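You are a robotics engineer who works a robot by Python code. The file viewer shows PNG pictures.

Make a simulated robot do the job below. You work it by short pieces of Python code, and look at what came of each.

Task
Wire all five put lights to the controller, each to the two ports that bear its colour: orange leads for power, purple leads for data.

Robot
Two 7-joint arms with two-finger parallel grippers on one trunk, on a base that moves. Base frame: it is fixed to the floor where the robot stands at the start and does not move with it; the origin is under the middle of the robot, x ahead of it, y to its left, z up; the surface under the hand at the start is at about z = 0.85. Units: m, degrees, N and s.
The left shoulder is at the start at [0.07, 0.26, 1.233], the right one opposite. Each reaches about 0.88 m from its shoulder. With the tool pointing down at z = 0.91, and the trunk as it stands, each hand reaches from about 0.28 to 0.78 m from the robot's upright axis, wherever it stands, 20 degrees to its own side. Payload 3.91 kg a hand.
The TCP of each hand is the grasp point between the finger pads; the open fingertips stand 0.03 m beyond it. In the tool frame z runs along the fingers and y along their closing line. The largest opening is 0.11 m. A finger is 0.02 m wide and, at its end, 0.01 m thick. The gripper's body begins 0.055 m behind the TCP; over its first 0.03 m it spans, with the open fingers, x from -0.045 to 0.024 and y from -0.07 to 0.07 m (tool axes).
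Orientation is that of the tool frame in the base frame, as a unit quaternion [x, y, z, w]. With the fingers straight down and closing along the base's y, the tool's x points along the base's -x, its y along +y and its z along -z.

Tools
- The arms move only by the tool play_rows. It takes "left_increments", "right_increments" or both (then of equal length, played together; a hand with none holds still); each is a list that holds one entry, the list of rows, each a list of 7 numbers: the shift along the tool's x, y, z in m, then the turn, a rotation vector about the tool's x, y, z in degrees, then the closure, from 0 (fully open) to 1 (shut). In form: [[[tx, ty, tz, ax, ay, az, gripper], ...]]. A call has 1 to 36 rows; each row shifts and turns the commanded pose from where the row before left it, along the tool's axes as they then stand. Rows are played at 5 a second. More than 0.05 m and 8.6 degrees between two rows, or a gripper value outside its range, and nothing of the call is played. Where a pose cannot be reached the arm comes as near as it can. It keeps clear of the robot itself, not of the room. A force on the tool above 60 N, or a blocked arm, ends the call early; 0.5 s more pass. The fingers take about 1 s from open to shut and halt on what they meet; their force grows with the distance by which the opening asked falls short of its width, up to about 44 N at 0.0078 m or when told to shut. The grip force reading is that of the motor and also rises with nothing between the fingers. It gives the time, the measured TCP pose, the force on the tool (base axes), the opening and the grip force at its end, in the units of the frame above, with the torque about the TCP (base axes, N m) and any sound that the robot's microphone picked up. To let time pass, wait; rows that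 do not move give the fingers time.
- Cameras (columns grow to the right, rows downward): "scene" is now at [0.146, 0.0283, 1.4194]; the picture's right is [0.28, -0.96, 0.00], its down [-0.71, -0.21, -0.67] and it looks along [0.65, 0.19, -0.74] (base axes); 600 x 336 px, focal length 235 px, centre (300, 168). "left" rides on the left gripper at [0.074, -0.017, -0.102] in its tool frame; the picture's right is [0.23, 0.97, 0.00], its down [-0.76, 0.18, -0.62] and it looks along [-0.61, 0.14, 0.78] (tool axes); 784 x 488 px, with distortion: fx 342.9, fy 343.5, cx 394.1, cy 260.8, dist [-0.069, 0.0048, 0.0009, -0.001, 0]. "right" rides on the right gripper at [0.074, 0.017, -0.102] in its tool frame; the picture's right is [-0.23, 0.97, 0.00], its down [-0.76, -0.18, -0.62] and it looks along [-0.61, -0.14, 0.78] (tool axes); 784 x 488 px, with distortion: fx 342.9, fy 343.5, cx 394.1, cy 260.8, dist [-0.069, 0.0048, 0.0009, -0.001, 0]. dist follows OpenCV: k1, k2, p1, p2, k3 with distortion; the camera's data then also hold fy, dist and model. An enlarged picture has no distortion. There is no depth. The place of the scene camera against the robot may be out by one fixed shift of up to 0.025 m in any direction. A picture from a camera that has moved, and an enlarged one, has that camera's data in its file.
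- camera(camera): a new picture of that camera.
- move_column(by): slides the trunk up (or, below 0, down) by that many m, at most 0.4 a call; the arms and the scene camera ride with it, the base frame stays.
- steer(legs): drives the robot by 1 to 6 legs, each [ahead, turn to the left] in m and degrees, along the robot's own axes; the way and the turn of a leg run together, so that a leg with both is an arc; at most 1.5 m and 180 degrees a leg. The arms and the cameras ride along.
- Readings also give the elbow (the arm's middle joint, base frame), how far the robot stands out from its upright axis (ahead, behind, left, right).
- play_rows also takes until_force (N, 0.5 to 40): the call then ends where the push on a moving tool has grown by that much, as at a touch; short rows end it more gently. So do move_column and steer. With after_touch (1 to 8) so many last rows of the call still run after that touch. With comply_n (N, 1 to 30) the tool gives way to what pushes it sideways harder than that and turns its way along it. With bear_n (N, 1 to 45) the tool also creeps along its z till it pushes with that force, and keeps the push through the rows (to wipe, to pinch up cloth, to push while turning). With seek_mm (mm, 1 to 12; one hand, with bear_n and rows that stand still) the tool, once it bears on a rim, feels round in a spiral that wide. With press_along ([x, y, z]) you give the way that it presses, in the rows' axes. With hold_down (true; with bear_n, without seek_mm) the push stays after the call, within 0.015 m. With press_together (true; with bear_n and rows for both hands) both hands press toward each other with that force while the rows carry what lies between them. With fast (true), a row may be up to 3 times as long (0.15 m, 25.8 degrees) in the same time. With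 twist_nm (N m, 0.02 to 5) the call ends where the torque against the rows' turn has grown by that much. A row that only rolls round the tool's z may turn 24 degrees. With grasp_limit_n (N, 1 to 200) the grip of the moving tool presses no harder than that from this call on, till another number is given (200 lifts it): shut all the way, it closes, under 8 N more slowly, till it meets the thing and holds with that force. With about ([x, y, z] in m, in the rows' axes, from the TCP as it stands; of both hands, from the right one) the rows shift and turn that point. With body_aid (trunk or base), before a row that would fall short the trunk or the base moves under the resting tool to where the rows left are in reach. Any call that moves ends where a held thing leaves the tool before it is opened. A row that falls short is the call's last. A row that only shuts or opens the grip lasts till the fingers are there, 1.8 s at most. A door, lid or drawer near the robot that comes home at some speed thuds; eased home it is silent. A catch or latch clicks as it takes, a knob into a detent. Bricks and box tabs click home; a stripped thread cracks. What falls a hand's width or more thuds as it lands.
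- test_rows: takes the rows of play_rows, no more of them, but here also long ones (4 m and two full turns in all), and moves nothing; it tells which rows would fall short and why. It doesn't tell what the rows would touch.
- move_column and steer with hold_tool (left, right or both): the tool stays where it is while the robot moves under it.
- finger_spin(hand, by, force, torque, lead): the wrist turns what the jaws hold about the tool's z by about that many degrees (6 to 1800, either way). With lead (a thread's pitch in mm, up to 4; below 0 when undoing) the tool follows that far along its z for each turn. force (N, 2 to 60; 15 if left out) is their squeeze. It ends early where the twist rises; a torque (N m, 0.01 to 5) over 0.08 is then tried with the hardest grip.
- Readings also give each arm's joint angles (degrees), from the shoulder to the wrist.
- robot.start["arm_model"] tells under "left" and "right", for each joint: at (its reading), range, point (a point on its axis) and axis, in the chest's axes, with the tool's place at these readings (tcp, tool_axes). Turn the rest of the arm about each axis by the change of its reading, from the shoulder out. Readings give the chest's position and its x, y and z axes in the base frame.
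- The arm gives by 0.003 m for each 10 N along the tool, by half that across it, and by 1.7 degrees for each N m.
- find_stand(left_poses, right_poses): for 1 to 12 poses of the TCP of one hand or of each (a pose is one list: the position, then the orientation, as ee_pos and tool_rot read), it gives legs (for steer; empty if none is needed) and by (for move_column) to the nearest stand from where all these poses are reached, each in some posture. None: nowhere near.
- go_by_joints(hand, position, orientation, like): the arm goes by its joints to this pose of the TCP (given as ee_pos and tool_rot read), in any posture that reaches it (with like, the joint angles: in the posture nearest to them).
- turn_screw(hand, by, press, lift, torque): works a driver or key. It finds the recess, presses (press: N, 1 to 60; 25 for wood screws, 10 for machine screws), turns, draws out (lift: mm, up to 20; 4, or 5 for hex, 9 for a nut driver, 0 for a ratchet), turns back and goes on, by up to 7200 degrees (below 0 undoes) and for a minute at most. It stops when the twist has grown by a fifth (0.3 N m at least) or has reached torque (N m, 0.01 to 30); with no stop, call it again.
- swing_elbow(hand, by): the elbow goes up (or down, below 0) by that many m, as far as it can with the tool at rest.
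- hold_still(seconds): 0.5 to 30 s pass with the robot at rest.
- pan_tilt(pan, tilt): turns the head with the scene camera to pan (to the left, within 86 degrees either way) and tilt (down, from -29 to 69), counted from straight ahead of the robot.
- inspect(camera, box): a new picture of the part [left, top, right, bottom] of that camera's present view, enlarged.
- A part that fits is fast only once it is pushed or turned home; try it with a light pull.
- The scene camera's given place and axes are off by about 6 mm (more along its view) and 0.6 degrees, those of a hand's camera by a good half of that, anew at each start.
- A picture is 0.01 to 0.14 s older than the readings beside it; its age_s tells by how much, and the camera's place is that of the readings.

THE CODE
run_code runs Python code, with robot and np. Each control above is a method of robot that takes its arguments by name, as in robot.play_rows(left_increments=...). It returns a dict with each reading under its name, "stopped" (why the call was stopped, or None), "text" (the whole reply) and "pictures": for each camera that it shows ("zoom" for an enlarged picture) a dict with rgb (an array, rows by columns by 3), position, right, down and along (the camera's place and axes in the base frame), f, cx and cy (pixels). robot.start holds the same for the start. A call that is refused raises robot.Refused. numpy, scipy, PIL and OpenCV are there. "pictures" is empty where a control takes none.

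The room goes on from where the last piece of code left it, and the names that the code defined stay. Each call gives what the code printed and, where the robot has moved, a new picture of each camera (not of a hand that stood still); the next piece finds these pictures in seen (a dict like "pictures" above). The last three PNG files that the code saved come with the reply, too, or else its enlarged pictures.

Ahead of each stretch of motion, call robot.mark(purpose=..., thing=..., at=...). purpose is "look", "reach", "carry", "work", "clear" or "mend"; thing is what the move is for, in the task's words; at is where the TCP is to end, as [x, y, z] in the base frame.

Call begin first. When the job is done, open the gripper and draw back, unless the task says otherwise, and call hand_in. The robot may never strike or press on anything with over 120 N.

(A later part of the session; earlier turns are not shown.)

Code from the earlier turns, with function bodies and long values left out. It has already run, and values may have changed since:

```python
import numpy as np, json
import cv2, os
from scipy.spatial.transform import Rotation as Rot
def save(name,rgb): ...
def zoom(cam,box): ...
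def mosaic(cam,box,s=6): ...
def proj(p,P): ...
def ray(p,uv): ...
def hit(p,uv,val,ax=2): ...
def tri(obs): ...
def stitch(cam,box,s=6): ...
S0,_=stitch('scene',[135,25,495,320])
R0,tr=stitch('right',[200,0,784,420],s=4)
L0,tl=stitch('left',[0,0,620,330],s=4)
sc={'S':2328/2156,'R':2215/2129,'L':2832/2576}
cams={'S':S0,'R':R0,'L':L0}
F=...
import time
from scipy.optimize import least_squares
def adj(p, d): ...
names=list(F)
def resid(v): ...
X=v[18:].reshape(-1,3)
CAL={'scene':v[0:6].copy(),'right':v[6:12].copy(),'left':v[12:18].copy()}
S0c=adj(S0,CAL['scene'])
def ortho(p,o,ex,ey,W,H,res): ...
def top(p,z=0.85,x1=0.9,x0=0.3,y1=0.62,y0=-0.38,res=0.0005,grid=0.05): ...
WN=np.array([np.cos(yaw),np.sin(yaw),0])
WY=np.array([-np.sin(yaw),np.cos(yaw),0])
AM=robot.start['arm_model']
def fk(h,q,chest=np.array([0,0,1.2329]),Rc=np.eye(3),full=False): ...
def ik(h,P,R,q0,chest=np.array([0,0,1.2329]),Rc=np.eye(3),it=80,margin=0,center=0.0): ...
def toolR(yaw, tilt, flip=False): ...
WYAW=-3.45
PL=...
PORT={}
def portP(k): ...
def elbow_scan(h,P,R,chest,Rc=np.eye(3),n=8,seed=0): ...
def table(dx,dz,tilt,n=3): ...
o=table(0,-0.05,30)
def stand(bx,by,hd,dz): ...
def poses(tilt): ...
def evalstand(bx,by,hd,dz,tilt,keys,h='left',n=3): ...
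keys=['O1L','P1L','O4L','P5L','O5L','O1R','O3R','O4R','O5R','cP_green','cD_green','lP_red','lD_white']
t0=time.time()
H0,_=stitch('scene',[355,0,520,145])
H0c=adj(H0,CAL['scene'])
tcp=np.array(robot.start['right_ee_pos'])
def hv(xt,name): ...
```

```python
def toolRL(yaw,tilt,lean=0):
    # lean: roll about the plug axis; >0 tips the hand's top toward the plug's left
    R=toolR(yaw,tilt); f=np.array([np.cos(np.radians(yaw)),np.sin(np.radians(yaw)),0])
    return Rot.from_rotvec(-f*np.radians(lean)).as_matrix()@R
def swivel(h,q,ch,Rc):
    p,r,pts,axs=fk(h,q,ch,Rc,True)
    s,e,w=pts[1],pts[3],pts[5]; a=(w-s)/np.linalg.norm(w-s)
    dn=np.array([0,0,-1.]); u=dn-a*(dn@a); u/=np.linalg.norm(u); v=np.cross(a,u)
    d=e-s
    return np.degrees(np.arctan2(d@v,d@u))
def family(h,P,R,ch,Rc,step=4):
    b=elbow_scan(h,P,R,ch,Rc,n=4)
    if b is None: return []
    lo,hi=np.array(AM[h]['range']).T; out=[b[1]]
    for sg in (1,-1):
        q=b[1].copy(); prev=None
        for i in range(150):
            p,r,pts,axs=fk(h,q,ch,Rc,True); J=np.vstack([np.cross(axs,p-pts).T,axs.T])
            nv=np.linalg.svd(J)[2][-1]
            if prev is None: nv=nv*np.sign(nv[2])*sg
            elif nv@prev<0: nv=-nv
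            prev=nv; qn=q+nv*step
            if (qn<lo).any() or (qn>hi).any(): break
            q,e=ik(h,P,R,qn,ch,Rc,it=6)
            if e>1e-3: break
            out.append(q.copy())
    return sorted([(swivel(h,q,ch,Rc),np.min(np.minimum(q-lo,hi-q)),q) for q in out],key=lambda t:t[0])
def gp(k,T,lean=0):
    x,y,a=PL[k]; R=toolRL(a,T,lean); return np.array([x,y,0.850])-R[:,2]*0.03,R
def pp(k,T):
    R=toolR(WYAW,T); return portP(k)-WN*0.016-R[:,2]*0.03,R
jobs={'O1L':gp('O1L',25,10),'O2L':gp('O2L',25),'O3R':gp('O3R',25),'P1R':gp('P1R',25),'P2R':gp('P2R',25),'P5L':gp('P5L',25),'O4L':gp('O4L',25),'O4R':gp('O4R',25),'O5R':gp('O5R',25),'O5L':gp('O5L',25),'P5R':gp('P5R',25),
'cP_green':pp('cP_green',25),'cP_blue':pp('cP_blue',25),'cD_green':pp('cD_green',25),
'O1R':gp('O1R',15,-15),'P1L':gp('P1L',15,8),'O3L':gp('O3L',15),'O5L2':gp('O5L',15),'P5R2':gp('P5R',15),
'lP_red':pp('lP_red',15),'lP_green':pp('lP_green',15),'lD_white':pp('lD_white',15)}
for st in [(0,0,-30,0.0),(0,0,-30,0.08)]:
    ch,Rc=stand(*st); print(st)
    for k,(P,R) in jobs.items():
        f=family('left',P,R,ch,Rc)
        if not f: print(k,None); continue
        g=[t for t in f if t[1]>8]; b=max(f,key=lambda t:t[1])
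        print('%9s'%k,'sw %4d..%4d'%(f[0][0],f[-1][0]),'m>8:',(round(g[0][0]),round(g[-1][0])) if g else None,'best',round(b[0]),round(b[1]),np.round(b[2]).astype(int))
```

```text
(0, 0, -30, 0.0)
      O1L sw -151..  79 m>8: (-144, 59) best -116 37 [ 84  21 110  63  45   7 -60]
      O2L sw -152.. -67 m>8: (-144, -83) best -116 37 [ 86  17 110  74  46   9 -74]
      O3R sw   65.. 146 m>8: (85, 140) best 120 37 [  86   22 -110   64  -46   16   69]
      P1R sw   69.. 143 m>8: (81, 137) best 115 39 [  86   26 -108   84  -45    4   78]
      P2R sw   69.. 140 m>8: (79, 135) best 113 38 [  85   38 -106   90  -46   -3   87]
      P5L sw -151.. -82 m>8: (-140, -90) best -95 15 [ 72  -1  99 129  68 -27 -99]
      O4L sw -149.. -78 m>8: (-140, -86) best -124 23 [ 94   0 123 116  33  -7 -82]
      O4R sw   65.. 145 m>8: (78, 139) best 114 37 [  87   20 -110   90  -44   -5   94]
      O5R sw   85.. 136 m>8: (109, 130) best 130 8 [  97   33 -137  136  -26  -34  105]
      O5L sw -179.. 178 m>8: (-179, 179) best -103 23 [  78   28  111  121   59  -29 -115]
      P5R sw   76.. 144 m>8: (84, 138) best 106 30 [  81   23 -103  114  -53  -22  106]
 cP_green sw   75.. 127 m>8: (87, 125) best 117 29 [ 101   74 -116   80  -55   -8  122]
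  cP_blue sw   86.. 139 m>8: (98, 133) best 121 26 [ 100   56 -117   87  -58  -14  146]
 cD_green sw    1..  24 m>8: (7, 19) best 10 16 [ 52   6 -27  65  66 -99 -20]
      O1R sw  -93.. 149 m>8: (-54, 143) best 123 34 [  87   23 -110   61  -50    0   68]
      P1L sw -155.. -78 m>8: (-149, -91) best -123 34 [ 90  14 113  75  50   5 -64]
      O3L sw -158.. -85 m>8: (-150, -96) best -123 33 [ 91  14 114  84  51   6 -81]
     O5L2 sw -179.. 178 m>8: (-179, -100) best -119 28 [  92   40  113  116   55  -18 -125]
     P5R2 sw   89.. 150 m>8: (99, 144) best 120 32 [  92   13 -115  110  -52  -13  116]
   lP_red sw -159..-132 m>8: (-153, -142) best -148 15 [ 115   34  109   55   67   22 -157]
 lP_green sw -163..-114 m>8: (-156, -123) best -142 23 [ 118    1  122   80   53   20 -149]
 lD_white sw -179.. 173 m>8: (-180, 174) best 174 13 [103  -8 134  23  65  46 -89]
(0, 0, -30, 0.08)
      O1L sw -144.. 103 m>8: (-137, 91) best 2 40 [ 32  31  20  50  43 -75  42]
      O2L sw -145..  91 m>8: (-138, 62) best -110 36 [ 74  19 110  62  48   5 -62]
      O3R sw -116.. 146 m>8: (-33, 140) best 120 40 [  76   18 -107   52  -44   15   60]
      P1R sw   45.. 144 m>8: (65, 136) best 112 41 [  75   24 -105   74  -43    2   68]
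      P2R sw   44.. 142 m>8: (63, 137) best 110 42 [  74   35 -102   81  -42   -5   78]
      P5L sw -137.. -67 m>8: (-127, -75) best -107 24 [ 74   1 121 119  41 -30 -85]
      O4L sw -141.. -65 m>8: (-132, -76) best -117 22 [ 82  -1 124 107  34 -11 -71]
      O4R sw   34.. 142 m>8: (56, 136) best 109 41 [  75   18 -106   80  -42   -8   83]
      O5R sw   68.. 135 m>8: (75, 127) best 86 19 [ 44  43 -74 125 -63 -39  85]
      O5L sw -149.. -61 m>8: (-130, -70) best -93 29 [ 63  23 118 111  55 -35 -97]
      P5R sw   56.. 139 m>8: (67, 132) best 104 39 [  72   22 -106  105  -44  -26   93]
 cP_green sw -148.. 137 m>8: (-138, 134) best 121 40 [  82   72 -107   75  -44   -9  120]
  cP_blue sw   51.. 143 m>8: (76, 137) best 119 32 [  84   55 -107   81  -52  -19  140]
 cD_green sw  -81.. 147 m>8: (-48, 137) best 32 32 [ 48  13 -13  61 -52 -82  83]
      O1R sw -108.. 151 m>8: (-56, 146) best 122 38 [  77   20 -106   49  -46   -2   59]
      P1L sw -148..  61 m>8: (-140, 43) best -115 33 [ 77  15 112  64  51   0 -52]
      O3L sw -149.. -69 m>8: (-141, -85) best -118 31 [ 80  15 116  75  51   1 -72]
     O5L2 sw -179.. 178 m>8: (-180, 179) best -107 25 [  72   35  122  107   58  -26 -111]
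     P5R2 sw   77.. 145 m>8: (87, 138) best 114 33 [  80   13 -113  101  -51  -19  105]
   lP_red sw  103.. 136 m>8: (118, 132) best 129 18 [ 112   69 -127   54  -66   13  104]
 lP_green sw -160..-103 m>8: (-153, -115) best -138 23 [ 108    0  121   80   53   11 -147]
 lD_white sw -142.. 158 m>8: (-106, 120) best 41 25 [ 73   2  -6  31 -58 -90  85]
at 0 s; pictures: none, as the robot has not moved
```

```python
LO,HI=np.array(AM['left']['range']).T
def Rx(a): 
    c,s=np.cos(a),np.sin(a);o=np.ones_like(a);z=0*o
    return np.stack([np.stack([o,z,z],-1),np.stack([z,c,-s],-1),np.stack([z,s,c],-1)],-2)
def Ry(a):
    c,s=np.cos(a),np.sin(a);o=np.ones_like(a);z=0*o
    return np.stack([np.stack([c,z,s],-1),np.stack([z,o,z],-1),np.stack([-s,z,c],-1)],-2)
def Rz(a):
    c,s=np.cos(a),np.sin(a);o=np.ones_like(a);z=0*o
    return np.stack([np.stack([c,-s,z],-1),np.stack([s,c,z],-1),np.stack([z,z,o],-1)],-2)
RT0=np.diag([-1.,1,-1]); SH=np.array([0.0698,0.26,0]); 
_q4=np.radians(np.linspace(10,146,400))
_D=np.array([-0.031,0,0.3785])@Ry(-_q4)[:]*1.0   # shoulder from elbow, forearm frame
_D=np.einsum('nij,j->ni',Ry(_q4),np.array([-0.031,0,0.3785]))+np.array([0.031,0,0.232])
_L=np.linalg.norm(_D,axis=1)
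_g7=np.radians(np.arange(-171,171.1,2.0)); _g6=np.radians(np.arange(-115,115.1,2.5))
def allik(P,R,ch,Rc):
    Pl=Rc.T@(P-ch); Rl=Rc.T@R@RT0; W6=Pl+0.19*Rl[:,2]
    def ev(q6,q7):
        R5=Rl@Rz(-q7)@Ry(q6); D=SH-(W6+0.0776*R5[...,2]); L=np.linalg.norm(D,axis=-1)
        q4=np.interp(L,_L[::-1],_q4[::-1]); Dx=np.interp(q4,_q4,_D[:,0])
        f=(D*R5[...,0]).sum(-1)-Dx; f=np.where((L>_L[0])|(L<_L[-1]),np.nan,f)
        return f,R5,D,q4,Dx
    G6,G7=np.meshgrid(_g6,_g7); f=ev(G6,G7)[0]
    i,j=np.nonzero(f[:,:-1]*f[:,1:]<0); t=f[i,j]/(f[i,j]-f[i,j+1]); a6=_g6[j]+t*(_g6[1]-_g6[0]); a7=_g7[i]
    i,j=np.nonzero(f[:-1]*f[1:]<0); t=f[i,j]/(f[i,j]-f[i+1,j]); q6=np.r_[a6,_g6[j]]; q7=np.r_[a7,_g7[i]+t*(_g7[1]-_g7[0])]
    if len(q6)==0: return np.zeros((0,7)),np.zeros(0),np.zeros(0),np.zeros((0,3))
    f,R5,D,q4,Dx=ev(q6,q7); xf=R5[...,0]; zf=D-Dx[:,None]*xf; zf/=np.linalg.norm(zf,axis=1)[:,None]
    zf*=np.sign(np.interp(q4,_q4,_D[:,2]))[:,None]
    Rf=np.stack([xf,np.cross(zf,xf),zf],-1); M=np.swapaxes(Rf,1,2)@R5; q5=np.arctan2(M[:,2,1],M[:,1,1])
    Ru=Rf@Ry(q4); e=Rot.from_matrix(Ru).as_euler('YXZ')
    Q=np.degrees(np.c_[-e[:,0],e[:,1],e[:,2],q4,q5,q6,q7])
    Q2=Q.copy(); Q2[:,0]+=180;Q2[:,1]=180-Q2[:,1];Q2[:,2]+=180; Q2=(Q2+180)%360-180
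    Q=np.r_[Q,Q2]; E=SH+np.einsum('nij,j->ni',Ru,np.array([0.031,0,-0.3785])); E=np.r_[E,E]
    m=np.min(np.minimum(Q-LO,HI-Q),1); k=m>0
    a=(W6-SH)/np.linalg.norm(W6-SH); dn=np.array([0,0,-1.]); u=dn-a*(dn@a); u/=np.linalg.norm(u); v=np.cross(a,u)
    sw=np.degrees(np.arctan2((E-SH)@v,(E-SH)@u))
    return Q[k],m[k],sw[k],ch+E[k]@Rc.T
ch,Rc=stand(0,0,-30,0.08); P,R=jobs['O1L']; t0=time.time(); Q,m,sw,E=allik(P,R,ch,Rc); print(time.time()-t0,len(Q),max(np.linalg.norm(fk('left',q,ch,Rc)[0]-P) for q in Q))
def strip(P,R,ch,Rc):
    Q,m,sw,E=allik(P,R,ch,Rc); s=''
    for a in range(-180,180,6):
        k=(sw>=a)&(sw<a+6); s+=('.' if not k.any() else str(min(9,int(m[k].max()/4))))
    return s
for st in [(0,0,-30,0.08),(0,0,-30,0.15),(0.04,-0.02,-35,0.17)]:
    ch,Rc=stand(*st); print(st); print(' '*10+'-180'+' '*26+'0')
    for k,(P,R) in jobs.items(): print('%9s'%k,strip(P,R,ch,Rc))
r=robot.test_rows(left_increments=[[[0,0,0.05,0,0,0,0]]*3]); print(r)
```

```text
0.019423961639404297 212 0.0004608701147776789
(0, 0, -30, 0.08)
          -180                          0
      O1L .....0135689887665555555566789998888899976543210...0124531..
      O2L .....01356798765433221111111223565556532211110....0123442...
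      O3R ..12210...001111111111112233445544333332233344568997521.....
      P1R ....00.................0111..........00122345679997531......
      P2R ....111000...............3...........00123456789997531......
      P5L .......0134.55444210.........00011111110000.........023.....
      O4L ......01345444333210.............0000..............0132.....
      O4R ........................0011.......0011234456799986521......
      O5R .........................01.11.00.........24..4.4.41........
      O5L 30...011234456765320........0223333333221........100.2578876
      P5R .........................012220........012356789765310......
 cP_green .....012345544322211111234666664211111122334456789852.......
  cP_blue ....023554443333221100....01355410....0011223456777631......
 cD_green .....1100.......000111223344566767786543333333344543210.....
      O1R ....12210..011111111222233445566778877766666667789986420....
      P1L .....124678765433221111011113465556432110....01123456641....
      O3L .....12457775432100............232............0012345520....
     O5L2 53222223345564320.........001112211110..........112233455667
     P5R2 ..........................1222110.........0123468764210.....
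   lP_red 20.01343210.................11.................0123423344443
 lP_green ...1245554310..................................0124531110...
 lD_white 33221............22.2.33333444434455665555.4...............3
(0, 0, -30, 0.15)
          -180                          0
      O1L 532...3456.....3444555566677888999999998877766654433.2211...
      O2L .......1357998766555555566678999988889999876543210...012441.
      O3R .......222.2222221111222233444555566555444.........884400...
      P1R ...1100..............000112334454433334445567899997531......
      P2R ...0122110.....0000001112234555433333444566789999975310.....
      P5L ........002345443333210........03344444330........0134552...
      O4L .......022454433333210.........022333221.........0113442....
      O4R ........................011233445544455566788999986421......
      O5R ........................01231.......0013457777777532........
      O5L .........011335667655432210.......160...........0123333674..
      P5R ........................000.....001123445678999975331.......
 cP_green ....012456777666556667899999899998766655666778899999740.....
  cP_blue .....12355544443344445556677888899876655555667788998531.....
 cD_green .....111100000000111122233445567788999998777666677654310....
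      O1R ..022.12333332222222233334445566677777776665555555567741....
      P1L ......134688776655555556677999988889997653310....023456531..
      O3L ......124578765443322222223346766667543222210....01234541...
     O5L2 ........0123445543210.........45552.........0.....001....52.
     P5R2 ..........................122.........0112345678875320......
   lP_red 0..013443211000000000011234434443211000000000112344662001110
 lP_green ...023565543110............011110............001335641..0...
 lD_white 3322...........22..222333334445555666666554...............33
(0.04, -0.02, -35, 0.17)
          -180                          0
      O1L .......012457999988888889999999999999999997643210...12356530
      O2L ........1245789877665555556678999888899987653210...01234541.
      O3R ...1232210....01111111122334556554444444556678999986420.....
      P1R ...01100............0000122332111122233456678999996421......
      P2R ....022111000....0000111123322111122334556789999997531......
      P5L ...........023456544443310........156665........01234567861.
      O4L .........12356554444321.........03444433.........01235653...
      O4R ........................012234443344455667899999975310......
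      O5R ....0...................020.......002356666666666420........
      O5L 74...........012345676655554556666677876554543210..........1
      P5R ........................010...0012233456789999986531........
 cP_green ......0123456655544556789888899865554455566788999999930.....
  cP_blue .....02346655444444444445667788886544444455677899987520.....
 cD_green .....011000......000112233455678888997655555555654321.......
      O1R ....023221...011111112223345566788999988888899999997531.....
      P1L .......1345788766655544555678998888998754210...0123456752...
      O3L .......1235677655433222111223467667643211110.....01235561...
     O5L2 ............0123444321000....03662.....00112333210..........
     P5R2 .........................0233.........012345678976431.......
   lP_red 2110..01222100.............222.............00123456456665543
 lP_green ...01234455320.............000000.............123454001110..
 lD_white .....11000...0000............02320............00123210......
{'stopped': None, 'text': 'every row is in reach', 'every row is in reach': '', 'pictures': {}}
at 0 s; pictures: scene
```

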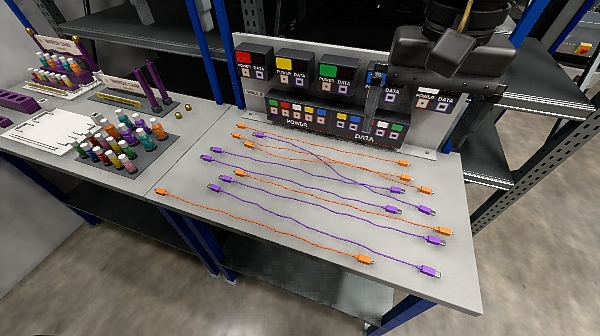

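```python
def mlow(P,R,ch,Rc,a=-25,b=70):
    Q,m,sw,E=allik(P,R,ch,Rc); k=(sw>a)&(sw<b)&(np.abs(Q[:,6])<150)
    return m[k].max() if k.any() else 0
jobs={'O1L':gp('O1L',25,10),'O2L':gp('O2L',25),'O3R':gp('O3R',25),'P1R':gp('P1R',25),'P2R':gp('P2R',25),'P5L':gp('P5L',25),'O4L':gp('O4L',25),'O4R':gp('O4R',25),'O5R':gp('O5R',25),'O5L':gp('O5L',25),'P5R':gp('P5R',25),
'cPg':pp('cP_green',25),'cPb':pp('cP_blue',25),'cDg':pp('cD_green',25),
'O1R':gp('O1R',20,-15),'P1L':gp('P1L',20,8),'O3L':gp('O3L',25),
'lPr':pp('lP_red',25),'lPy':pp('lP_yellow',25),'lPg':pp('lP_green',25),'lPb':pp('lP_blue',25),'lDw':pp('lD_white',25)}
print(' '*22,' '.join('%4s'%k for k in jobs))
for d,hd,dz in [(0,-20,0.15),(0,-20,0.19),(0,-25,0.17),(0,-30,0.15),(0,-30,0.19),(0,-35,0.17),(0,-40,0.17),(0.04,-20,0.19),(0.04,-30,0.19),(-0.03,-35,0.17),(-0.03,-45,0.17)]:
    ch,Rc=stand(d*np.cos(np.radians(hd)),d*np.sin(np.radians(hd)),hd,dz)
    print('%22s'%str((d,hd,dz)),' '.join('%4d'%mlow(P,R,ch,Rc) for P,R in jobs.values()))
```

```text
O1L  O2L  O3R  P1R  P2R  P5L  O4L  O4R  O5R  O5L  P5R  cPg  cPb  cDg  O1R  P1L  O3L  lPr  lPy  lPg  lPb  lDw
        (0, -20, 0.15)    0   39    0   20   25   14   12   21   20   23   24   46   42   24    0   40   33   29   21   20   26   14
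        (0, -20, 0.19)    0   27    0   15   29   21   18   17   32   32   32   47   45   18    0   31   41   36   29   28   32   11
        (0, -25, 0.17)   20   41    0   24   26   19   15   28   28   29   29   47   44   32    0   42   35   28   21   19   24   22
        (0, -30, 0.15)   39   40   24   20   23   17   12   26   23   26   25   41   38   39   32   40   29   21   15   14   16   28
        (0, -30, 0.19)   20   42   19   26   28   23   19   32   31   36   33   48   46   40   24   44   38   29   21   20   23   30
        (0, -35, 0.17)   38   43   29   22   25   22   16   28   27   33   29   42   40   43   37   42   33   22   16   15   16   29
        (0, -40, 0.17)   41   43   29   21   25   24   17   28   27   33   31   41   38   41   41   42   33   20   15   13   14   23
     (0.04, -20, 0.19)   26   42    9   25   29   22   18   24   35   34   34   46   44   29   16   43   37   27   21   20   23   19
     (0.04, -30, 0.19)   40   45   28   25   28   26   19   32   33   37   35   43   42   41   39   43   35   22   17   16   17   28
    (-0.03, -35, 0.17)   24   41   23   25   27   20   16   28   28   31   30   46   43   43   28   44   35   27   19   18   20   33
    (-0.03, -45, 0.17)   37   44   32   22   24   23   17   28   26   32   29   42   40   43   43   42   34   22   15   14   15   25
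at 0 s; pictures: none, as the robot has not moved
```

```python
robot.mark(purpose='look',thing='room above the bench',at=list(robot.start['left_ee_pos']))
r=robot.pan_tilt(pan=-5,tilt=12); print(r['text'])
```

```text
clock: 1.4
left_ee_pos: [0.5408, 0.3627, 1.297]
left_tool_rot: [0.0, 1.0, 0.0, 0.001]
left_force: [0.1, -0.4, 0.2]
left_torque: [0.01, 0.0, 0.01]
left_finger_gap: 0.11
left_finger_force: 0.0
left_joint angles: [146.9, 21.3, -146.7, 73.8, -83.6, 56.1, 118.3]
left_elbow: [0.2887, 0.3825, 1.5208]
right_ee_pos: [0.4549, -0.0481, 1.2159]
right_tool_rot: [0.0, 1.0, -0.001, 0.0]
right_force: [0.1, 0.1, -0.4]
right_torque: [-0.01, -0.01, 0.04]
right_finger_gap: 0.1101
right_finger_force: 0.0
right_joint angles: [141.4, 5.2, -115.9, 101.6, -58.7, 46.1, -172.5]
right_elbow: [0.3164, -0.2693, 1.5229]
trunk travel left (down, up): [-0.743, 0.197]
robot x, y, heading: [0.001, 0.0011, -0.1]
stands out: [0.592, 0.284, 0.462, 0.336]
chest position: [0.0, -0.0002, 1.2329]
chest axes: [[1.0, 0.0, -0.0002], [0.0, 1.0, -0.0001], [0.0002, 0.0001, 1.0]]
head pan, tilt: [-5.1, 12.0]
at 1 s; pictures: scene
```

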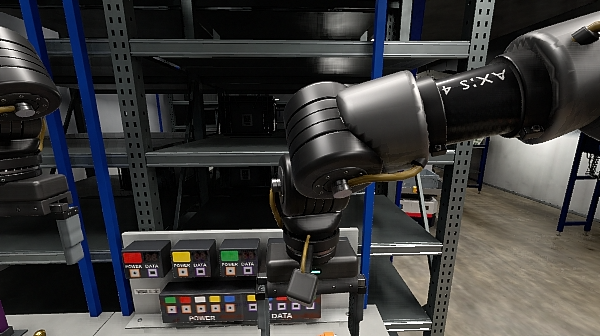

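```python
ch0,Rc0=stand(0,0,0,0); Rb=Rot.from_euler('z',32,degrees=True).as_matrix()
qs=np.array(r['left_joint angles'])
for Ph,yw,T in [((0.64,0.35,1.0),45,30),((0.62,0.33,1.02),30,35),((0.64,0.36,1.0),50,35)]:
    Rh=toolR(yw,T); P=Rb@np.array(Ph); R=Rb@Rh
    print(Ph,yw,T,P); print(strip(P,R,ch0,Rc0)); print(strip(np.array(Ph),Rh,*stand(0,0,-32,0.18)))
    Q,m,sw,E=allik(P,R,ch0,Rc0); k=(sw>-25)&(sw<60)
    if k.any():
        q=Q[k][np.argmax(m[k])]; print(np.round(q),m[k].max())
        for t in np.linspace(0,1,7):
            p,rr,pts,_=fk('left',qs+(q-qs)*t,ch0,Rc0,True); print('  ',p,pts[3],pts[5])
```

```text
(0.64, 0.35, 1.0) 45 30 [0.3573 0.636  1.    ]
.02.35.5.55.4.0....................................024444.20
.....012345665555543210.......04455543............0112......
(0.62, 0.33, 1.02) 30 35 [0.3509 0.6084 1.02  ]
............10....................................1.....2...
.....00234565544443210.......046666662.......00........000..
(0.64, 0.36, 1.0) 50 35 [0.352  0.6444 1.    ]
..0.24.5.55.5531....................................1355.2.0
......0124465554444443210........1555551........0123440.....
at 1 s; pictures: none, as the robot has not moved
```

```python
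def brief(r):
    ks=['stopped','clock','left_ee_pos','left_tool_rot','left_force','left_torque','left_finger_gap','left_finger_force','left_joint angles','chest position']
    print(' | '.join('%s %s'%(k.replace('left_',''),r.get(k)) for k in ks))
    known=set(robot.start.keys())
    ex={k:v for k,v in r.items() if k not in known}
    if ex: print('  extra:',ex)
robot.mark(purpose='reach',thing='orange lead nearest the wall',at=[0.64,0.36,1.05])
r=robot.move_column(by=0.18,hold_tool='both'); print(r['text']); LAST=r
ch0=np.array(r['chest position']); qs=np.array(r['left_joint angles'])
Ph=np.array((0.63,0.34,1.05)); Rh=toolR(45,35); P=Rb@Ph; R=Rb@Rh
Q,m,sw,E=allik(P,R,ch0,np.eye(3)); k=(sw>-25)&(sw<60); q=Q[k][np.argmax(m[k])]; print(np.round(q),m[k].max())
for t in np.linspace(0,1,9):
    p,rr,pts,_=fk('left',qs+(q-qs)*t,ch0,np.eye(3),True); print('  ',p,pts[3],pts[5])
```

```text
clock: 4.7
left_ee_pos: [0.5403, 0.3631, 1.2964]
left_tool_rot: [0.0, 1.0, 0.0, 0.0]
left_force: [0.3, 0.4, -0.7]
left_torque: [0.03, 0.03, -0.02]
left_finger_gap: 0.11
left_finger_force: 0.1
left_joint angles: [132.5, 36.1, -136.5, 96.2, -68.2, 30.9, 142.3]
left_elbow: [0.3192, 0.4668, 1.6104]
right_ee_pos: [0.4536, -0.0479, 1.215]
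right_tool_rot: [0.0, 1.0, -0.001, -0.001]
right_force: [0.4, -0.6, -0.6]
right_torque: [-0.02, 0.03, 0.0]
right_finger_gap: 0.1101
right_finger_force: 0.0
right_joint angles: [122.1, 2.8, -121.5, 110.4, -51.9, 20.6, -164.5]
right_elbow: [0.4009, -0.2529, 1.5999]
trunk travel left (down, up): [-0.923, 0.017]
robot x, y, heading: [0.001, 0.0011, -0.1]
stands out: [0.594, 0.284, 0.55, 0.332]
chest position: [-0.0006, 0.0001, 1.4126]
chest axes: [[1.0, 0.0, -0.0002], [0.0, 1.0, -0.0001], [0.0002, 0.0001, 1.0]]
head pan, tilt: [-5.1, 12.0]
[  -8.   28.   26.  116.    2. -101.   55.] 14.345358459515865
   [0.5389 0.3635 1.2969] [0.3191 0.4658 1.6113] [0.5387 0.3634 1.4869]
   [0.5848 0.232  1.2402] [0.3702 0.4552 1.5375] [0.5508 0.2727 1.4227]
   [0.6054 0.111  1.2302] [0.3973 0.4472 1.4517] [0.5413 0.2065 1.3815]
   [0.6273 0.0484 1.261 ] [0.3983 0.4424 1.361 ] [0.528  0.1763 1.3605]
   [0.6628 0.0749 1.2918] [0.3724 0.4406 1.2725] [0.5199 0.1879 1.3455]
   [0.6888 0.1869 1.2772] [0.3206 0.4417 1.1936] [0.5116 0.2395 1.3211]
   [0.6592 0.3485 1.2058] [0.2457 0.4447 1.1317] [0.4868 0.322  1.2811]
   [0.5431 0.5079 1.1121] [0.153  0.4487 1.0939] [0.4281 0.4203 1.2353]
   [0.3541 0.6222 1.0504] [0.0499 0.4524 1.0858] [0.3296 0.5161 1.2061]
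at 5 s; pictures: scene
```

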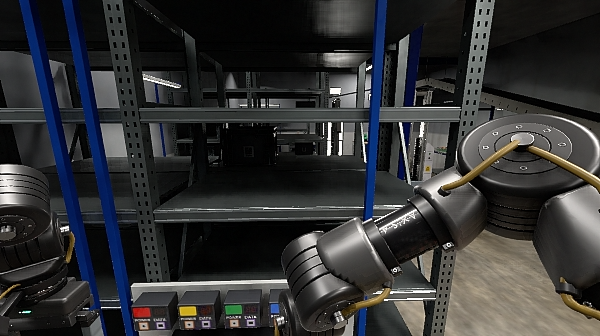

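```python
def quat(R): return Rot.from_matrix(R).as_quat().tolist()
robot.mark(purpose='reach',thing='orange lead nearest the wall',at=Ph.tolist())
r=robot.go_by_joints(hand='left',position=P.tolist(),orientation=quat(R),like=q.tolist()); brief(r)
if r['stopped'] is None:
    r=robot.steer(legs=[[0,-32]]); brief(r)
    r=robot.pan_tilt(pan=42,tilt=52); print(r['text'])
LAST=r
```

```text
stopped None | clock 9.9 | ee_pos [0.3527, 0.6229, 1.0491] | tool_rot [-0.594, 0.746, 0.186, 0.238] | force [-0.1, 0.5, -0.2] | torque [-0.04, -0.04, -0.02] | finger_gap 0.11 | finger_force 0.0 | joint angles [-8.6, 28.4, 26.3, 116.5, 3.0, -100.4, 54.3] | chest position [-0.0008, 0.0002, 1.4125]
stopped None | clock 12.1 | ee_pos [0.6309, 0.3384, 1.0501] | tool_rot [-0.363, 0.882, 0.113, 0.279] | force [0.6, 0.3, -0.2] | torque [-0.01, 0.0, 0.02] | finger_gap 0.11 | finger_force 0.1 | joint angles [-8.6, 28.5, 26.3, 116.5, 3.0, -100.5, 54.3] | chest position [0.0001, 0.0009, 1.4123]
clock: 13.7
left_ee_pos: [0.6305, 0.3381, 1.0506]
left_tool_rot: [-0.363, 0.882, 0.113, 0.279]
left_force: [-0.1, -0.2, 0.4]
left_torque: [0.0, -0.01, 0.02]
left_finger_gap: 0.11
left_finger_force: 0.0
left_joint angles: [-8.6, 28.5, 26.3, 116.5, 3.0, -100.5, 54.3]
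left_elbow: [0.281, 0.358, 1.0864]
right_ee_pos: [0.3588, -0.2834, 1.2157]
right_tool_rot: [0.277, 0.961, 0.0, 0.0]
right_force: [0.6, 0.1, 0.6]
right_torque: [0.01, -0.02, 0.01]
right_finger_gap: 0.1101
right_finger_force: 0.0
right_joint angles: [122.3, 2.8, -121.5, 110.4, -51.7, 20.8, -164.5]
right_elbow: [0.2035, -0.4271, 1.6004]
trunk travel left (down, up): [-0.922, 0.018]
robot x, y, heading: [-0.0024, -0.0018, -31.8]
stands out: [0.501, 0.284, 0.661, 0.332]
chest position: [0.0005, -0.0009, 1.4129]
chest axes: [[0.8467, -0.5321, -0.0002], [0.5321, 0.8467, -0.0001], [0.0002, 0.0, 1.0]]
head pan, tilt: [42.0, 51.9]
at 14 s; pictures: scene, right, left
```

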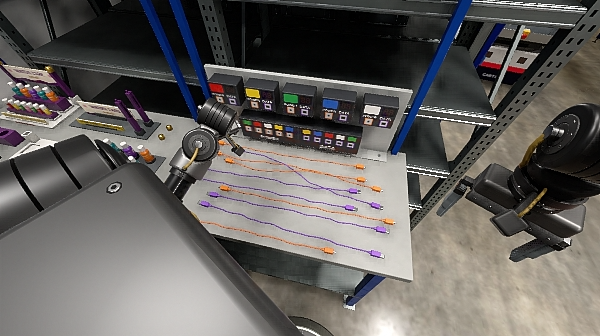

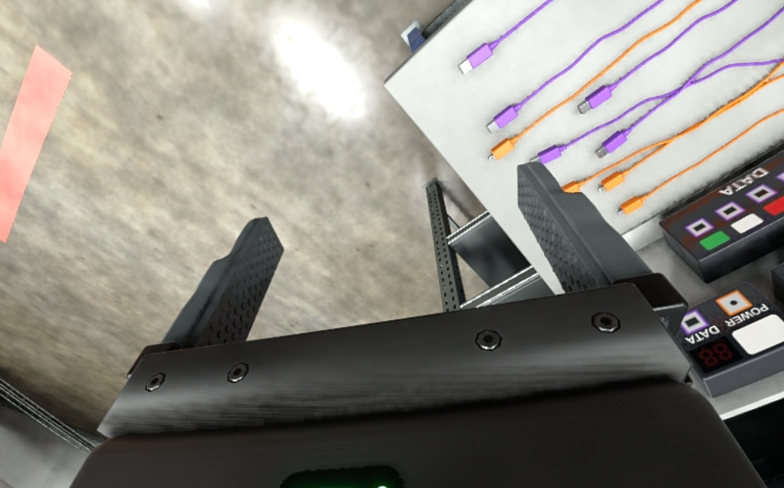

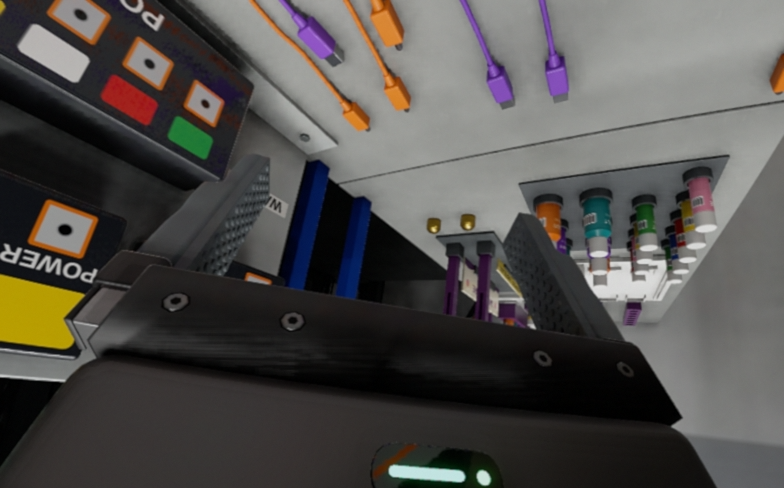

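```python
def cur(cam):
    return robot.camera(camera=cam)['pictures'][cam]
def cal(cam,p): return adj(p,CAL[cam])
def zoom_at(cam,P,s=6,full=None):
    full=full or cur(cam); uv=proj(cal(cam,full),P)
    W,H=(600,336) if cam=='scene' else (784,488); w,h=W/s,H/s
    x=np.clip(uv[0]-w/2,0,W-w); y=np.clip(uv[1]-h/2,0,H-h)
    return zoom(cam,[x,y,x+w,y+h])
def visible(cam,full,P,mg=5):
    p=cal(cam,full); d=P-p['position']
    if d@p['along']/np.linalg.norm(d)<0.5: return False
    uv=proj(p,P); H,W=full['rgb'].shape[:2]
    return mg<uv[0]<W-mg and mg<uv[1]<H-mg
def port_detect(pc,P,kind,half=0.02,res=0.0001):
    n=int(2*half/res); o=P+WY*half+np.array([0,0,half])
    im=ortho(pc,o,-WY,[0,0,-1],n,n,res); g=im.astype(np.float32).min(2); g=cv2.GaussianBlur(g,(0,0),1.5)
    hi_=np.percentile(g,88); lo_=np.percentile(g,10); th=(hi_+lo_)/2
    m=(g<th).astype(np.uint8); nl,lab,st,cen=cv2.connectedComponentsWithStats(m)
    A=(np.pi*0.0034**2 if kind=='P' else 0.0135*0.0093)/res**2; best=None
    for i in range(1,nl):
        x,y,w,h,a=st[i]
        if x==0 or y==0 or x+w==n or y+h==n: continue
        if 0.7*A<a<1.35*A and a/(w*h)>(0.68 if kind=='P' else 0.8):
            if best is None or np.hypot(*(cen[i]-n/2))<np.hypot(*(cen[best]-n/2)): best=i
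    if best is None: return None,im
    c=cen[best]; Q=o-WY*c[0]*res-np.array([0,0,c[1]*res])
    im=im.copy(); cv2.drawMarker(im,(int(c[0]),int(c[1])),(0,255,0),0,20,1)
    return Q,im
OBS=[]
def strip_rgb(p): return {k:v for k,v in p.items() if k!='rgb'}
def observe_ports(cam,tag,keys=None,pic=None,show=True):
    full=None if pic is not None else cur(cam); ims=[]; out={}
    for k in keys or PORT:
        P=portP(k)
        if pic is None:
            if not visible(cam,full,P): continue
            z=zoom_at(cam,P,6 if cam=='scene' else 4,full)
        else: z=pic
        pc=cal(cam,z)
        if (P-pc['position'])@pc['along']<0.03: continue
        Q,im=port_detect(pc,P,k[1])
        if Q is None: continue
        OBS.append((cam,tag,strip_rgb(z),k,proj(pc,Q))); out[k]=Q-P
        ims.append(cv2.resize(im,(120,120),interpolation=cv2.INTER_AREA))
    if show: print(cam,tag,{k:(round(d@WY*1e3,1),round(d[2]*1e3,1)) for k,d in out.items()})
    return ims
rows=[observe_ports('scene','S0',pic=S0),observe_ports('right','R0',pic=R0),observe_ports('left','L0',pic=L0),
      observe_ports('scene','S1'),observe_ports('right','R1'),observe_ports('left','L1')]
img=np.zeros((120*6,120*20,3),np.uint8)
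for i,rw in enumerate(rows):
    for j,im in enumerate(rw): img[120*i:120*i+120,120*j:120*j+120]=im
save('ports.png',img[:,:1800])
```

```text
scene S0 {'cP_green': (np.float64(-0.2), np.float64(-0.2)), 'cP_red': (np.float64(-0.2), np.float64(-0.3)), 'cP_white': (np.float64(-0.1), np.float64(-0.4)), 'cP_yellow': (np.float64(-0.1), np.float64(-0.5)), 'cP_blue': (np.float64(-0.1), np.float64(-0.6)), 'cD_yellow': (np.float64(0.4), np.float64(-0.7)), 'cD_blue': (np.float64(0.3), np.float64(-0.8)), 'cD_white': (np.float64(0.1), np.float64(-1.0)), 'cD_green': (np.float64(0.1), np.float64(-1.0)), 'lP_red': (np.float64(-0.1), np.float64(0.4)), 'lD_red': (np.float64(-0.0), np.float64(0.3)), 'lP_yellow': (np.float64(-0.1), np.float64(0.1)), 'lD_yellow': (np.float64(-0.1), np.float64(0.0)), 'lP_green': (np.float64(-0.1), np.float64(-0.1)), 'lD_green': (np.float64(-0.0), np.float64(-0.3)), 'lD_blue': (np.float64(-0.1), np.float64(-0.5)), 'lP_white': (np.float64(-0.2), np.float64(-0.7)), 'lD_white': (np.float64(-0.1), np.float64(-0.8))}
right R0 {'cP_blue': (np.float64(-0.2), np.float64(-0.3)), 'cD_yellow': (np.float64(0.2), np.float64(-0.3)), 'cD_blue': (np.float64(0.2), np.float64(-0.3)), 'cD_red': (np.float64(0.2), np.float64(-0.2)), 'cD_white': (np.float64(0.1), np.float64(-0.3)), 'cD_green': (np.float64(0.1), np.float64(-0.2)), 'lD_red': (np.float64(0.1), np.float64(-0.1)), 'lP_yellow': (np.float64(0.0), np.float64(-0.0))}
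left L0 {'cP_green': (np.float64(-0.3), np.float64(-0.3)), 'cP_red': (np.float64(-0.3), np.float64(-0.7)), 'cP_white': (np.float64(-0.3), np.float64(-0.9)), 'cD_blue': (np.float64(-0.1), np.float64(-1.5)), 'cD_red': (np.float64(-0.2), np.float64(-1.5)), 'cD_white': (np.float64(-0.4), np.float64(-1.7)), 'cD_green': (np.float64(-0.5), np.float64(-1.8)), 'lP_yellow': (np.float64(-0.2), np.float64(-0.5)), 'lD_yellow': (np.float64(-0.2), np.float64(-0.6)), 'lP_blue': (np.float64(-0.9), np.float64(-1.3)), 'lD_blue': (np.float64(-1.0), np.float64(-1.6))}
scene S1 {'cP_green': (np.float64(-0.3), np.float64(-2.7)), 'cP_red': (np.float64(-0.3), np.float64(-2.7)), 'cP_white': (np.float64(-0.3), np.float64(-2.9)), 'cP_yellow': (np.float64(-0.3), np.float64(-2.9)), 'cP_blue': (np.float64(-0.3), np.float64(-3.0)), 'cD_yellow': (np.float64(0.0), np.float64(-3.2)), 'cD_blue': (np.float64(-0.1), np.float64(-3.3)), 'cD_red': (np.float64(-0.2), np.float64(-3.3)), 'cD_white': (np.float64(-0.3), np.float64(-3.5)), 'cD_green': (np.float64(-0.5), np.float64(-3.5)), 'lP_red': (np.float64(-0.1), np.float64(-1.9)), 'lD_red': (np.float64(-0.1), np.float64(-2.0)), 'lP_yellow': (np.float64(-0.3), np.float64(-2.2)), 'lD_yellow': (np.float64(-0.2), np.float64(-2.3)), 'lP_green': (np.float64(-0.4), np.float64(-2.5)), 'lD_green': (np.float64(-0.4), np.float64(-2.6)), 'lP_blue': (np.float64(-0.6), np.float64(-2.8)), 'lD_blue': (np.float64(-0.6), np.float64(-2.9)), 'lP_white': (np.float64(-0.8), np.float64(-3.1)), 'lD_white': (np.float64(-0.8), np.float64(-3.1))}
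right R1 {'cD_red': (np.float64(1.2), np.float64(0.8)), 'cD_white': (np.float64(1.2), np.float64(0.7)), 'cD_green': (np.float64(1.2), np.float64(0.7)), 'lP_white': (np.float64(1.3), np.float64(0.9)), 'lD_white': (np.float64(1.5), np.float64(0.8))}
left L1 {'cP_green': (np.float64(2.8), np.float64(2.2)), 'cP_red': (np.float64(2.4), np.float64(2.0)), 'cP_white': (np.float64(2.0), np.float64(1.7)), 'lP_yellow': (np.float64(2.0), np.float64(3.6))}
at 14 s; pictures: ports.png
```

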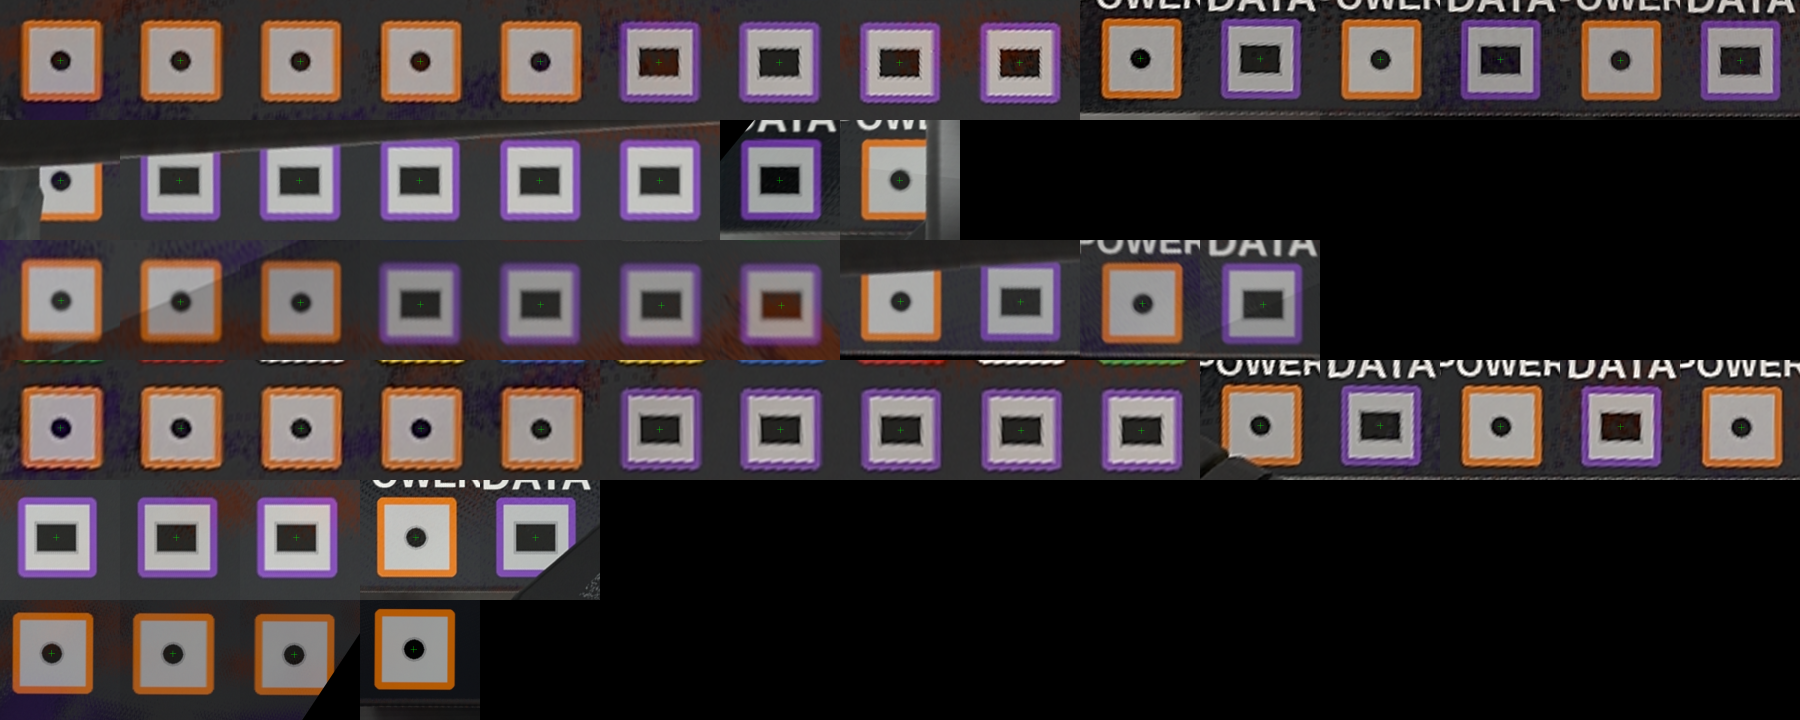

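```python
CP=['green','red','white','yellow','blue']; CD=['yellow','blue','red','white','green']; LC=['red','yellow','green','blue','white']
WALL=np.array([0.7995,-3.45,0.3645,0.0434,0.1219,0.919,0.4538,0.1361,0.0505,1.0447])
def wall_ports(w):
    a=np.radians(w[1]); N=np.array([np.cos(a),np.sin(a),0]); Y=np.array([-np.sin(a),np.cos(a),0]); o={}
    for i,c in enumerate(CP): o['cP_'+c]=(w[2]-w[3]*i,w[5])
    for i,c in enumerate(CD): o['cD_'+c]=(w[4]-w[3]*i,w[5])
    for i,c in enumerate(LC): o['lP_'+c]=(w[6]-w[7]*i,w[9]); o['lD_'+c]=(w[6]-w[8]-w[7]*i,w[9])
    return N,Y,o,{k:N*w[0]+Y*a_+np.array([0,0,b_]) for k,(a_,b_) in o.items()}
tnames=[k for k in names if k.startswith(('tip','bolt','foot'))]
TX=np.array([X[names.index(k)] for k in tnames])
TAGCAM={'S':('scene','S0'),'R':('right','R0'),'L':('left','L0')}
def BA(verbose=True):
    global WALL,WN,WY,WYAW,PORT,CAL,TX,VIEW,N0
    tags=sorted({(o[0],o[1]) for o in OBS}); nt=len(tags); cn=['scene','right','left']
    def res(v):
        w=v[:10]; D={c:v[10+6*i:16+6*i] for i,c in enumerate(cn)}; V={t:v[28+6*i:34+6*i] for i,t in enumerate(tags)}; T=v[28+6*nt:].reshape(-1,3)
        PP=wall_ports(w)[3]; r=[]
        for cam,tag,p,k,uv in OBS:
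            pc=adj(p,D[cam]+V[(cam,tag)]); dist=(PP[k]-pc['position'])@pc['along']
            r+=list((proj(pc,PP[k])-uv)/p['f']*dist/(0.00008+0.0002*dist))
        for c,(cam,tag) in TAGCAM.items():
            pc=adj(cams[c],D[cam]+V[(cam,tag)])
            for i,k in enumerate(tnames):
                if c in F[k]: r+=list((proj(pc,T[i])-np.array(F[k][c])*sc[c])/3.0)
        for pre in ('tip','bolt','foot'):
            z=np.array([T[i,2] for i,k in enumerate(tnames) if k.startswith(pre)]); r+=list((z-z.mean())/0.0005)
        r+=list(D['scene'][:3]/0.015)+list(D['scene'][3:]/np.radians(0.5))
        for c in ('right','left'): r+=list(D[c][:3]/0.0025)+list(D[c][3:]/np.radians(0.3))
        for t in tags: r+=list(V[t][:3]/(0.004 if t[0]=='scene' else 0.0004))+list(V[t][3:]/np.radians(0.06))
        r+=list(extra_res(D))
        return np.array(r)
    v0=np.r_[WALL,CAL['scene'],CAL['right'],CAL['left'],np.zeros(6*nt),TX.ravel()]
    s=least_squares(res,v0,x_scale=np.r_[[1e-3,0.1],[1e-3]*(len(v0)-2)],max_nfev=12); v=s.x
    WALL=v[:10]; WN,WY,PORT,_=wall_ports(WALL); WYAW=WALL[1]; N0=WALL[0]
    for i,c in enumerate(cn): CAL[c]=v[10+6*i:16+6*i]
    VIEW={t:v[28+6*i:34+6*i] for i,t in enumerate(tags)}; TX=v[28+6*nt:].reshape(-1,3)
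    if verbose:
        sd=np.sqrt(np.diag(np.linalg.inv(s.jac.T@s.jac)))
        print('cost',round(s.cost,1),'n',len(s.fun)); print('wall',WALL,'\nsd',sd[:10])
        for i,c in enumerate(cn): print(c,CAL[c][:3]*1e3,np.degrees(CAL[c][3:]),'sd',sd[10+6*i:13+6*i]*1e3)
        for t in tags: print(t,np.round(VIEW[t][:3]*1e3,1),np.round(np.degrees(VIEW[t][3:]),2))
        print('tip z',np.mean([TX[i,2] for i,k in enumerate(tnames) if k.startswith('tip')]))
def extra_res(D): return []
def portP(k): return WN*WALL[0]+WY*PORT[k][0]+np.array([0,0,PORT[k][1]])
t0=time.time();BA();print(time.time()-t0)
z1=zoom('left',[290,40,450,150]); save('z1.png',z1['rgb'])
```

```text
cost 10.1 n 278
wall [ 0.7942 -3.3376  0.3618  0.0429  0.1222  0.9239  0.4506  0.1348  0.0499  1.0487] 
sd [0.0011 0.1227 0.0014 0.0001 0.0015 0.0017 0.0014 0.0002 0.0001 0.0016]
scene [ 2.0525  0.4768 18.3295] [-0.1133  0.1459  0.1813] sd [3.1723 3.2141 3.1213]
right [ 1.3057 -2.3156 -1.5593] [-0.0335 -0.142  -0.4566] sd [1.4001 1.3762 1.2451]
left [-0.7092  1.3249 -2.4686] [ 0.1573  0.087  -0.2625] sd [1.2373 1.2782 1.1336]
('left', 'L0') [-0.2  0.2 -0.1] [-0.03 -0.01 -0.  ]
('left', 'L1') [ 0.1 -0.2  0. ] [ 0.04  0.02 -0.01]
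('right', 'R0') [ 0.   0.1 -0.1] [-0.02  0.01  0.01]
('right', 'R1') [ 0.  -0.2  0.1] [ 0.02 -0.01 -0.03]
('scene', 'S0') [0.5 0.4 0.5] [-0.  0.  0.]
('scene', 'S1') [-0.4 -0.4  0.8] [ 0. -0. -0.]
tip z 0.8568770767951637
4.519619464874268
at 14 s; pictures: z1.png
```

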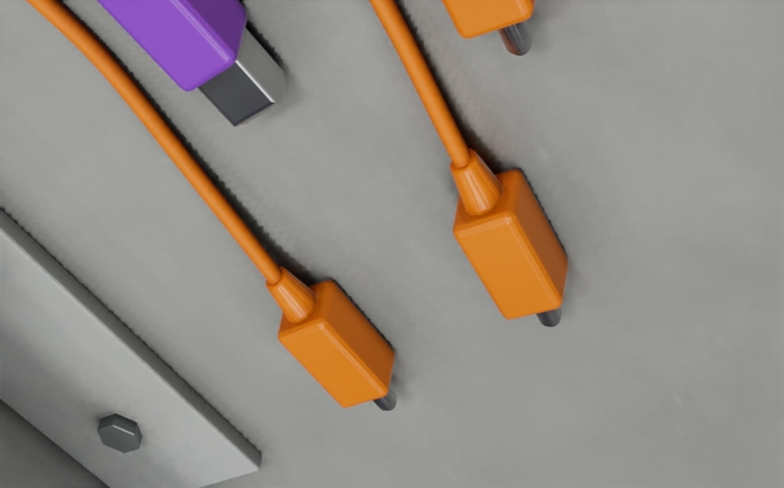

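```python
from scipy.spatial import ConvexHull
from scipy.ndimage import map_coordinates, distance_transform_edt
def colmask(rgb,kind):
    f=cv2.GaussianBlur(rgb.astype(np.float32),(0,0),0.8); R_,G_,B_=f[...,0],f[...,1],f[...,2]
    s=(R_-B_)/(R_+25) if kind=='O' else (B_-G_)/(B_+25)
    ok=(R_>G_) if kind=='O' else (R_>G_*0.9)
    return ((s>(0.33 if kind=='O' else 0.2))&ok)
def sdf(rgb,kind):
    m=colmask(rgb,kind)
    return cv2.GaussianBlur((np.where(m,-(distance_transform_edt(m)-0.5),distance_transform_edt(~m)-0.5)).astype(np.float32),(0,0),0.7)
_sp=np.array([[np.cos(a)*np.cos(b),np.sin(a)*np.cos(b),np.sin(b)] for a in np.linspace(0,np.pi/2,5) for b in np.linspace(0,np.pi/2,5)])
_sg=np.array([[a,b,c] for a in(1,-1) for b in(1,-1) for c in(1,-1)])
_an=np.linspace(0,2*np.pi,24,endpoint=False)
DIM={'O':np.array([0.028,0.018,0.014,0.0015,0.010,0.004,0.0027]),'P':np.array([0.028,0.018,0.014,0.0015,0.010,0.004,0.0027])}
def model_pts(d):
    L,W,H,rr,Lc,r1,r2=d
    box=(_sg[:,None,:]*((np.array([L,W,H])/2-rr)+rr*_sp)[None]).reshape(-1,3)
    cone=np.r_[np.c_[np.full(24,-L/2),r1*np.cos(_an),r1*np.sin(_an)],np.c_[np.full(24,-L/2-Lc),r2*np.cos(_an),r2*np.sin(_an)]]
    return box,cone
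def sil_samples(p,c,R,d,step=2.0):
    box,cone=model_pts(d); out=[]; ub=proj(p,c+box@R.T); uc=proj(p,c+cone@R.T)
    hb=ConvexHull(ub).vertices; hc=ConvexHull(uc).vertices
    for off,u,h,uo,ho in ((0,ub,hb,uc,hc),(len(box),uc,hc,ub,hb)):
        poly=uo[ho].astype(np.float32); acc=0
        for a,b in zip(h,np.roll(h,-1)):
            if off and a>=24 and b>=24: continue
            l=np.linalg.norm(u[a]-u[b]); s=acc
            while s<l:
                t=s/l; x=u[a]*(1-t)+u[b]*t
                if cv2.pointPolygonTest(poly,(float(x[0]),float(x[1])),True)<-1.5: out.append((off+a,off+b,t))
                s+=step
            acc=s-l
    o=np.array(out); return o[:,0].astype(int),o[:,1].astype(int),o[:,2]
def fit_sil(views,kind,unpack,v0,prior=None,its=(4,2,1,0.5,0.35),keep=None):
    # views: list of (camera, sdf); unpack(v)->(centre,R,dims); scales in mm
    v=np.array(v0,float)
    for scl in its:
        c,R,d=unpack(v); S=[]
        for p,D in views:
            a,b,t=sil_samples(p,c,R,d); M=np.vstack(model_pts(d)); Pm=M[a]*(1-t[:,None])+M[b]*t[:,None]; uv=proj(p,c+Pm@R.T)
            k=(uv[:,0]>2)&(uv[:,1]>2)&(uv[:,0]<D.shape[1]-3)&(uv[:,1]<D.shape[0]-3)
            if keep is not None: k&=keep(p,uv,Pm)
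            S.append((a[k],b[k],t[k],1e3*((c-p['position'])@p['along'])/p['f']))
        def raw(v):
            c,R,d=unpack(v); M=np.vstack(model_pts(d)); r=[]
            for (p,D),(a,b,t,mm) in zip(views,S):
                uv=proj(p,c+(M[a]*(1-t[:,None])+M[b]*t[:,None])@R.T)
                r.append(map_coordinates(D,[uv[:,1],uv[:,0]],order=1,mode='nearest')*mm)
            return np.concatenate(r)
        def res(v):
            e=raw(v); e=np.sign(e)*scl*np.sqrt(e**2/(scl**2+e**2))/0.5
            return np.r_[e,prior(v)] if prior else e
        def jac(v):
            return np.stack([(res(v+dv)-res(v-dv))/0.1 for dv in np.eye(len(v))*0.05],1)
        v=least_squares(res,v,jac=jac,max_nfev=12).x
    e=raw(v); return v,np.mean(np.abs(e)<0.5),np.median(np.abs(e))
def crop(p,P,half=0.035):
    uv=proj(p,P); h=int(half*p['f']/((P-p['position'])@p['along'])*1.3); H,W=p['rgb'].shape[:2]
    x0,y0=max(0,int(uv[0])-h),max(0,int(uv[1])-h); x1,y1=min(W,int(uv[0])+h),min(H,int(uv[1])+h)
    if x1-x0<h*1.3 or y1-y0<h*1.3: return None
    q=dict(p); q['rgb']=p['rgb'][y0:y1,x0:x1]; q['cx']=p['cx']-x0; q['cy']=p['cy']-y0; return q
TIP={'O':(0.0095,0.0055,0.0055),'P':(0.012,0.0125,0.008)}
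def draw_plug(p,c,R,kind,size=None,im=None):
    k=1 if size is None else size/max(p['rgb'].shape[:2]); im=cv2.resize(p['rgb'],None,fx=k,fy=k,interpolation=cv2.INTER_CUBIC) if im is None else im
    d=DIM[kind]; box,cone=model_pts(d); l,w,h=TIP[kind]
    if kind=='O': tip=np.r_[np.c_[np.full(24,d[0]/2),w/2*np.cos(_an),w/2*np.sin(_an)],np.c_[np.full(24,d[0]/2+l),w/2*np.cos(_an),w/2*np.sin(_an)]]
    else: tip=_sg*np.array([l,w,h])/2+[d[0]/2+l/2,0,0]
    for M in (box,cone,tip):
        u=(proj(p,c+M@R.T)+0.5)*k-0.5; cv2.polylines(im,[np.round(u[ConvexHull(u).vertices]*16).astype(np.int32)],True,(0,255,0),1,cv2.LINE_AA,4)
    return im
def sheet(ims,cols,size):
    rows=(len(ims)+cols-1)//cols; o=np.zeros((rows*size,cols*size,3),np.uint8)
    for i,im in enumerate(ims): o[i//cols*size:i//cols*size+im.shape[0],i%cols*size:i%cols*size+im.shape[1]]=im[:size,:size]
    return o
ZT=0.8500
S0c=adj(S0,CAL['scene']+VIEW[('scene','S0')]);R0c=adj(R0,CAL['right']+VIEW[('right','R0')]);L0c=adj(L0,CAL['left']+VIEW[('left','L0')])
L1z=adj(z1,CAL['left']+VIEW[('left','L1')])
ims=[]
for k,pics in (('O2L',[S0c,R0c,L0c,L1z]),('O2R',[S0c,R0c,L0c]),('P3R',[S0c,R0c,L0c]),('P4L',[S0c,R0c,L0c])):
    x,y,a=PL[k]; c0=np.array([x-0.005,y-0.001,0.857]); vs=[crop(p,c0) for p in pics]; vs=[p for p in vs if p]
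    views=[(p,sdf(p['rgb'],k[0])) for p in vs]
    def un(v): return c0+v[:3]*1e-3,Rot.from_euler('z',a+v[3]*3,degrees=True).as_matrix(),DIM[k[0]]+v[4:]*1e-3
    v,g,md=fit_sil(views,k[0],un,np.zeros(11),prior=lambda v:v[4:]/1.0); c,R,d=un(v); print(k,c,a+v[3]*3,d*1e3,round(g,2),round(md,2))
    ims+=[draw_plug(p,c,R,k[0],400) for p in vs]
save('fit.png',sheet(ims,5,400))
```

```text
O2L [0.7219 0.4302 0.8562] 81.11930981332442 [28.325  15.2376 14.409   2.3917  9.901   4.9745  3.2927] 0.95 0.1
O2R [ 0.6856 -0.1506  0.8558] -92.03542669080285 [28.2718 15.2624 14.2672  2.3812 10.0809  5.2711  3.2346] 0.98 0.1
P3R [ 0.5589 -0.1129  0.8555] -93.00002865320049 [28.0599 14.888  14.4093  2.2522  9.729   4.7477  3.1779] 0.99 0.09
P4L [0.5309 0.3669 0.8561] 86.52757625111462 [27.8884 14.8017 14.5321  2.0478  9.9251  4.6476  3.0839] 0.98 0.11
at 14 s; pictures: fit.png
```

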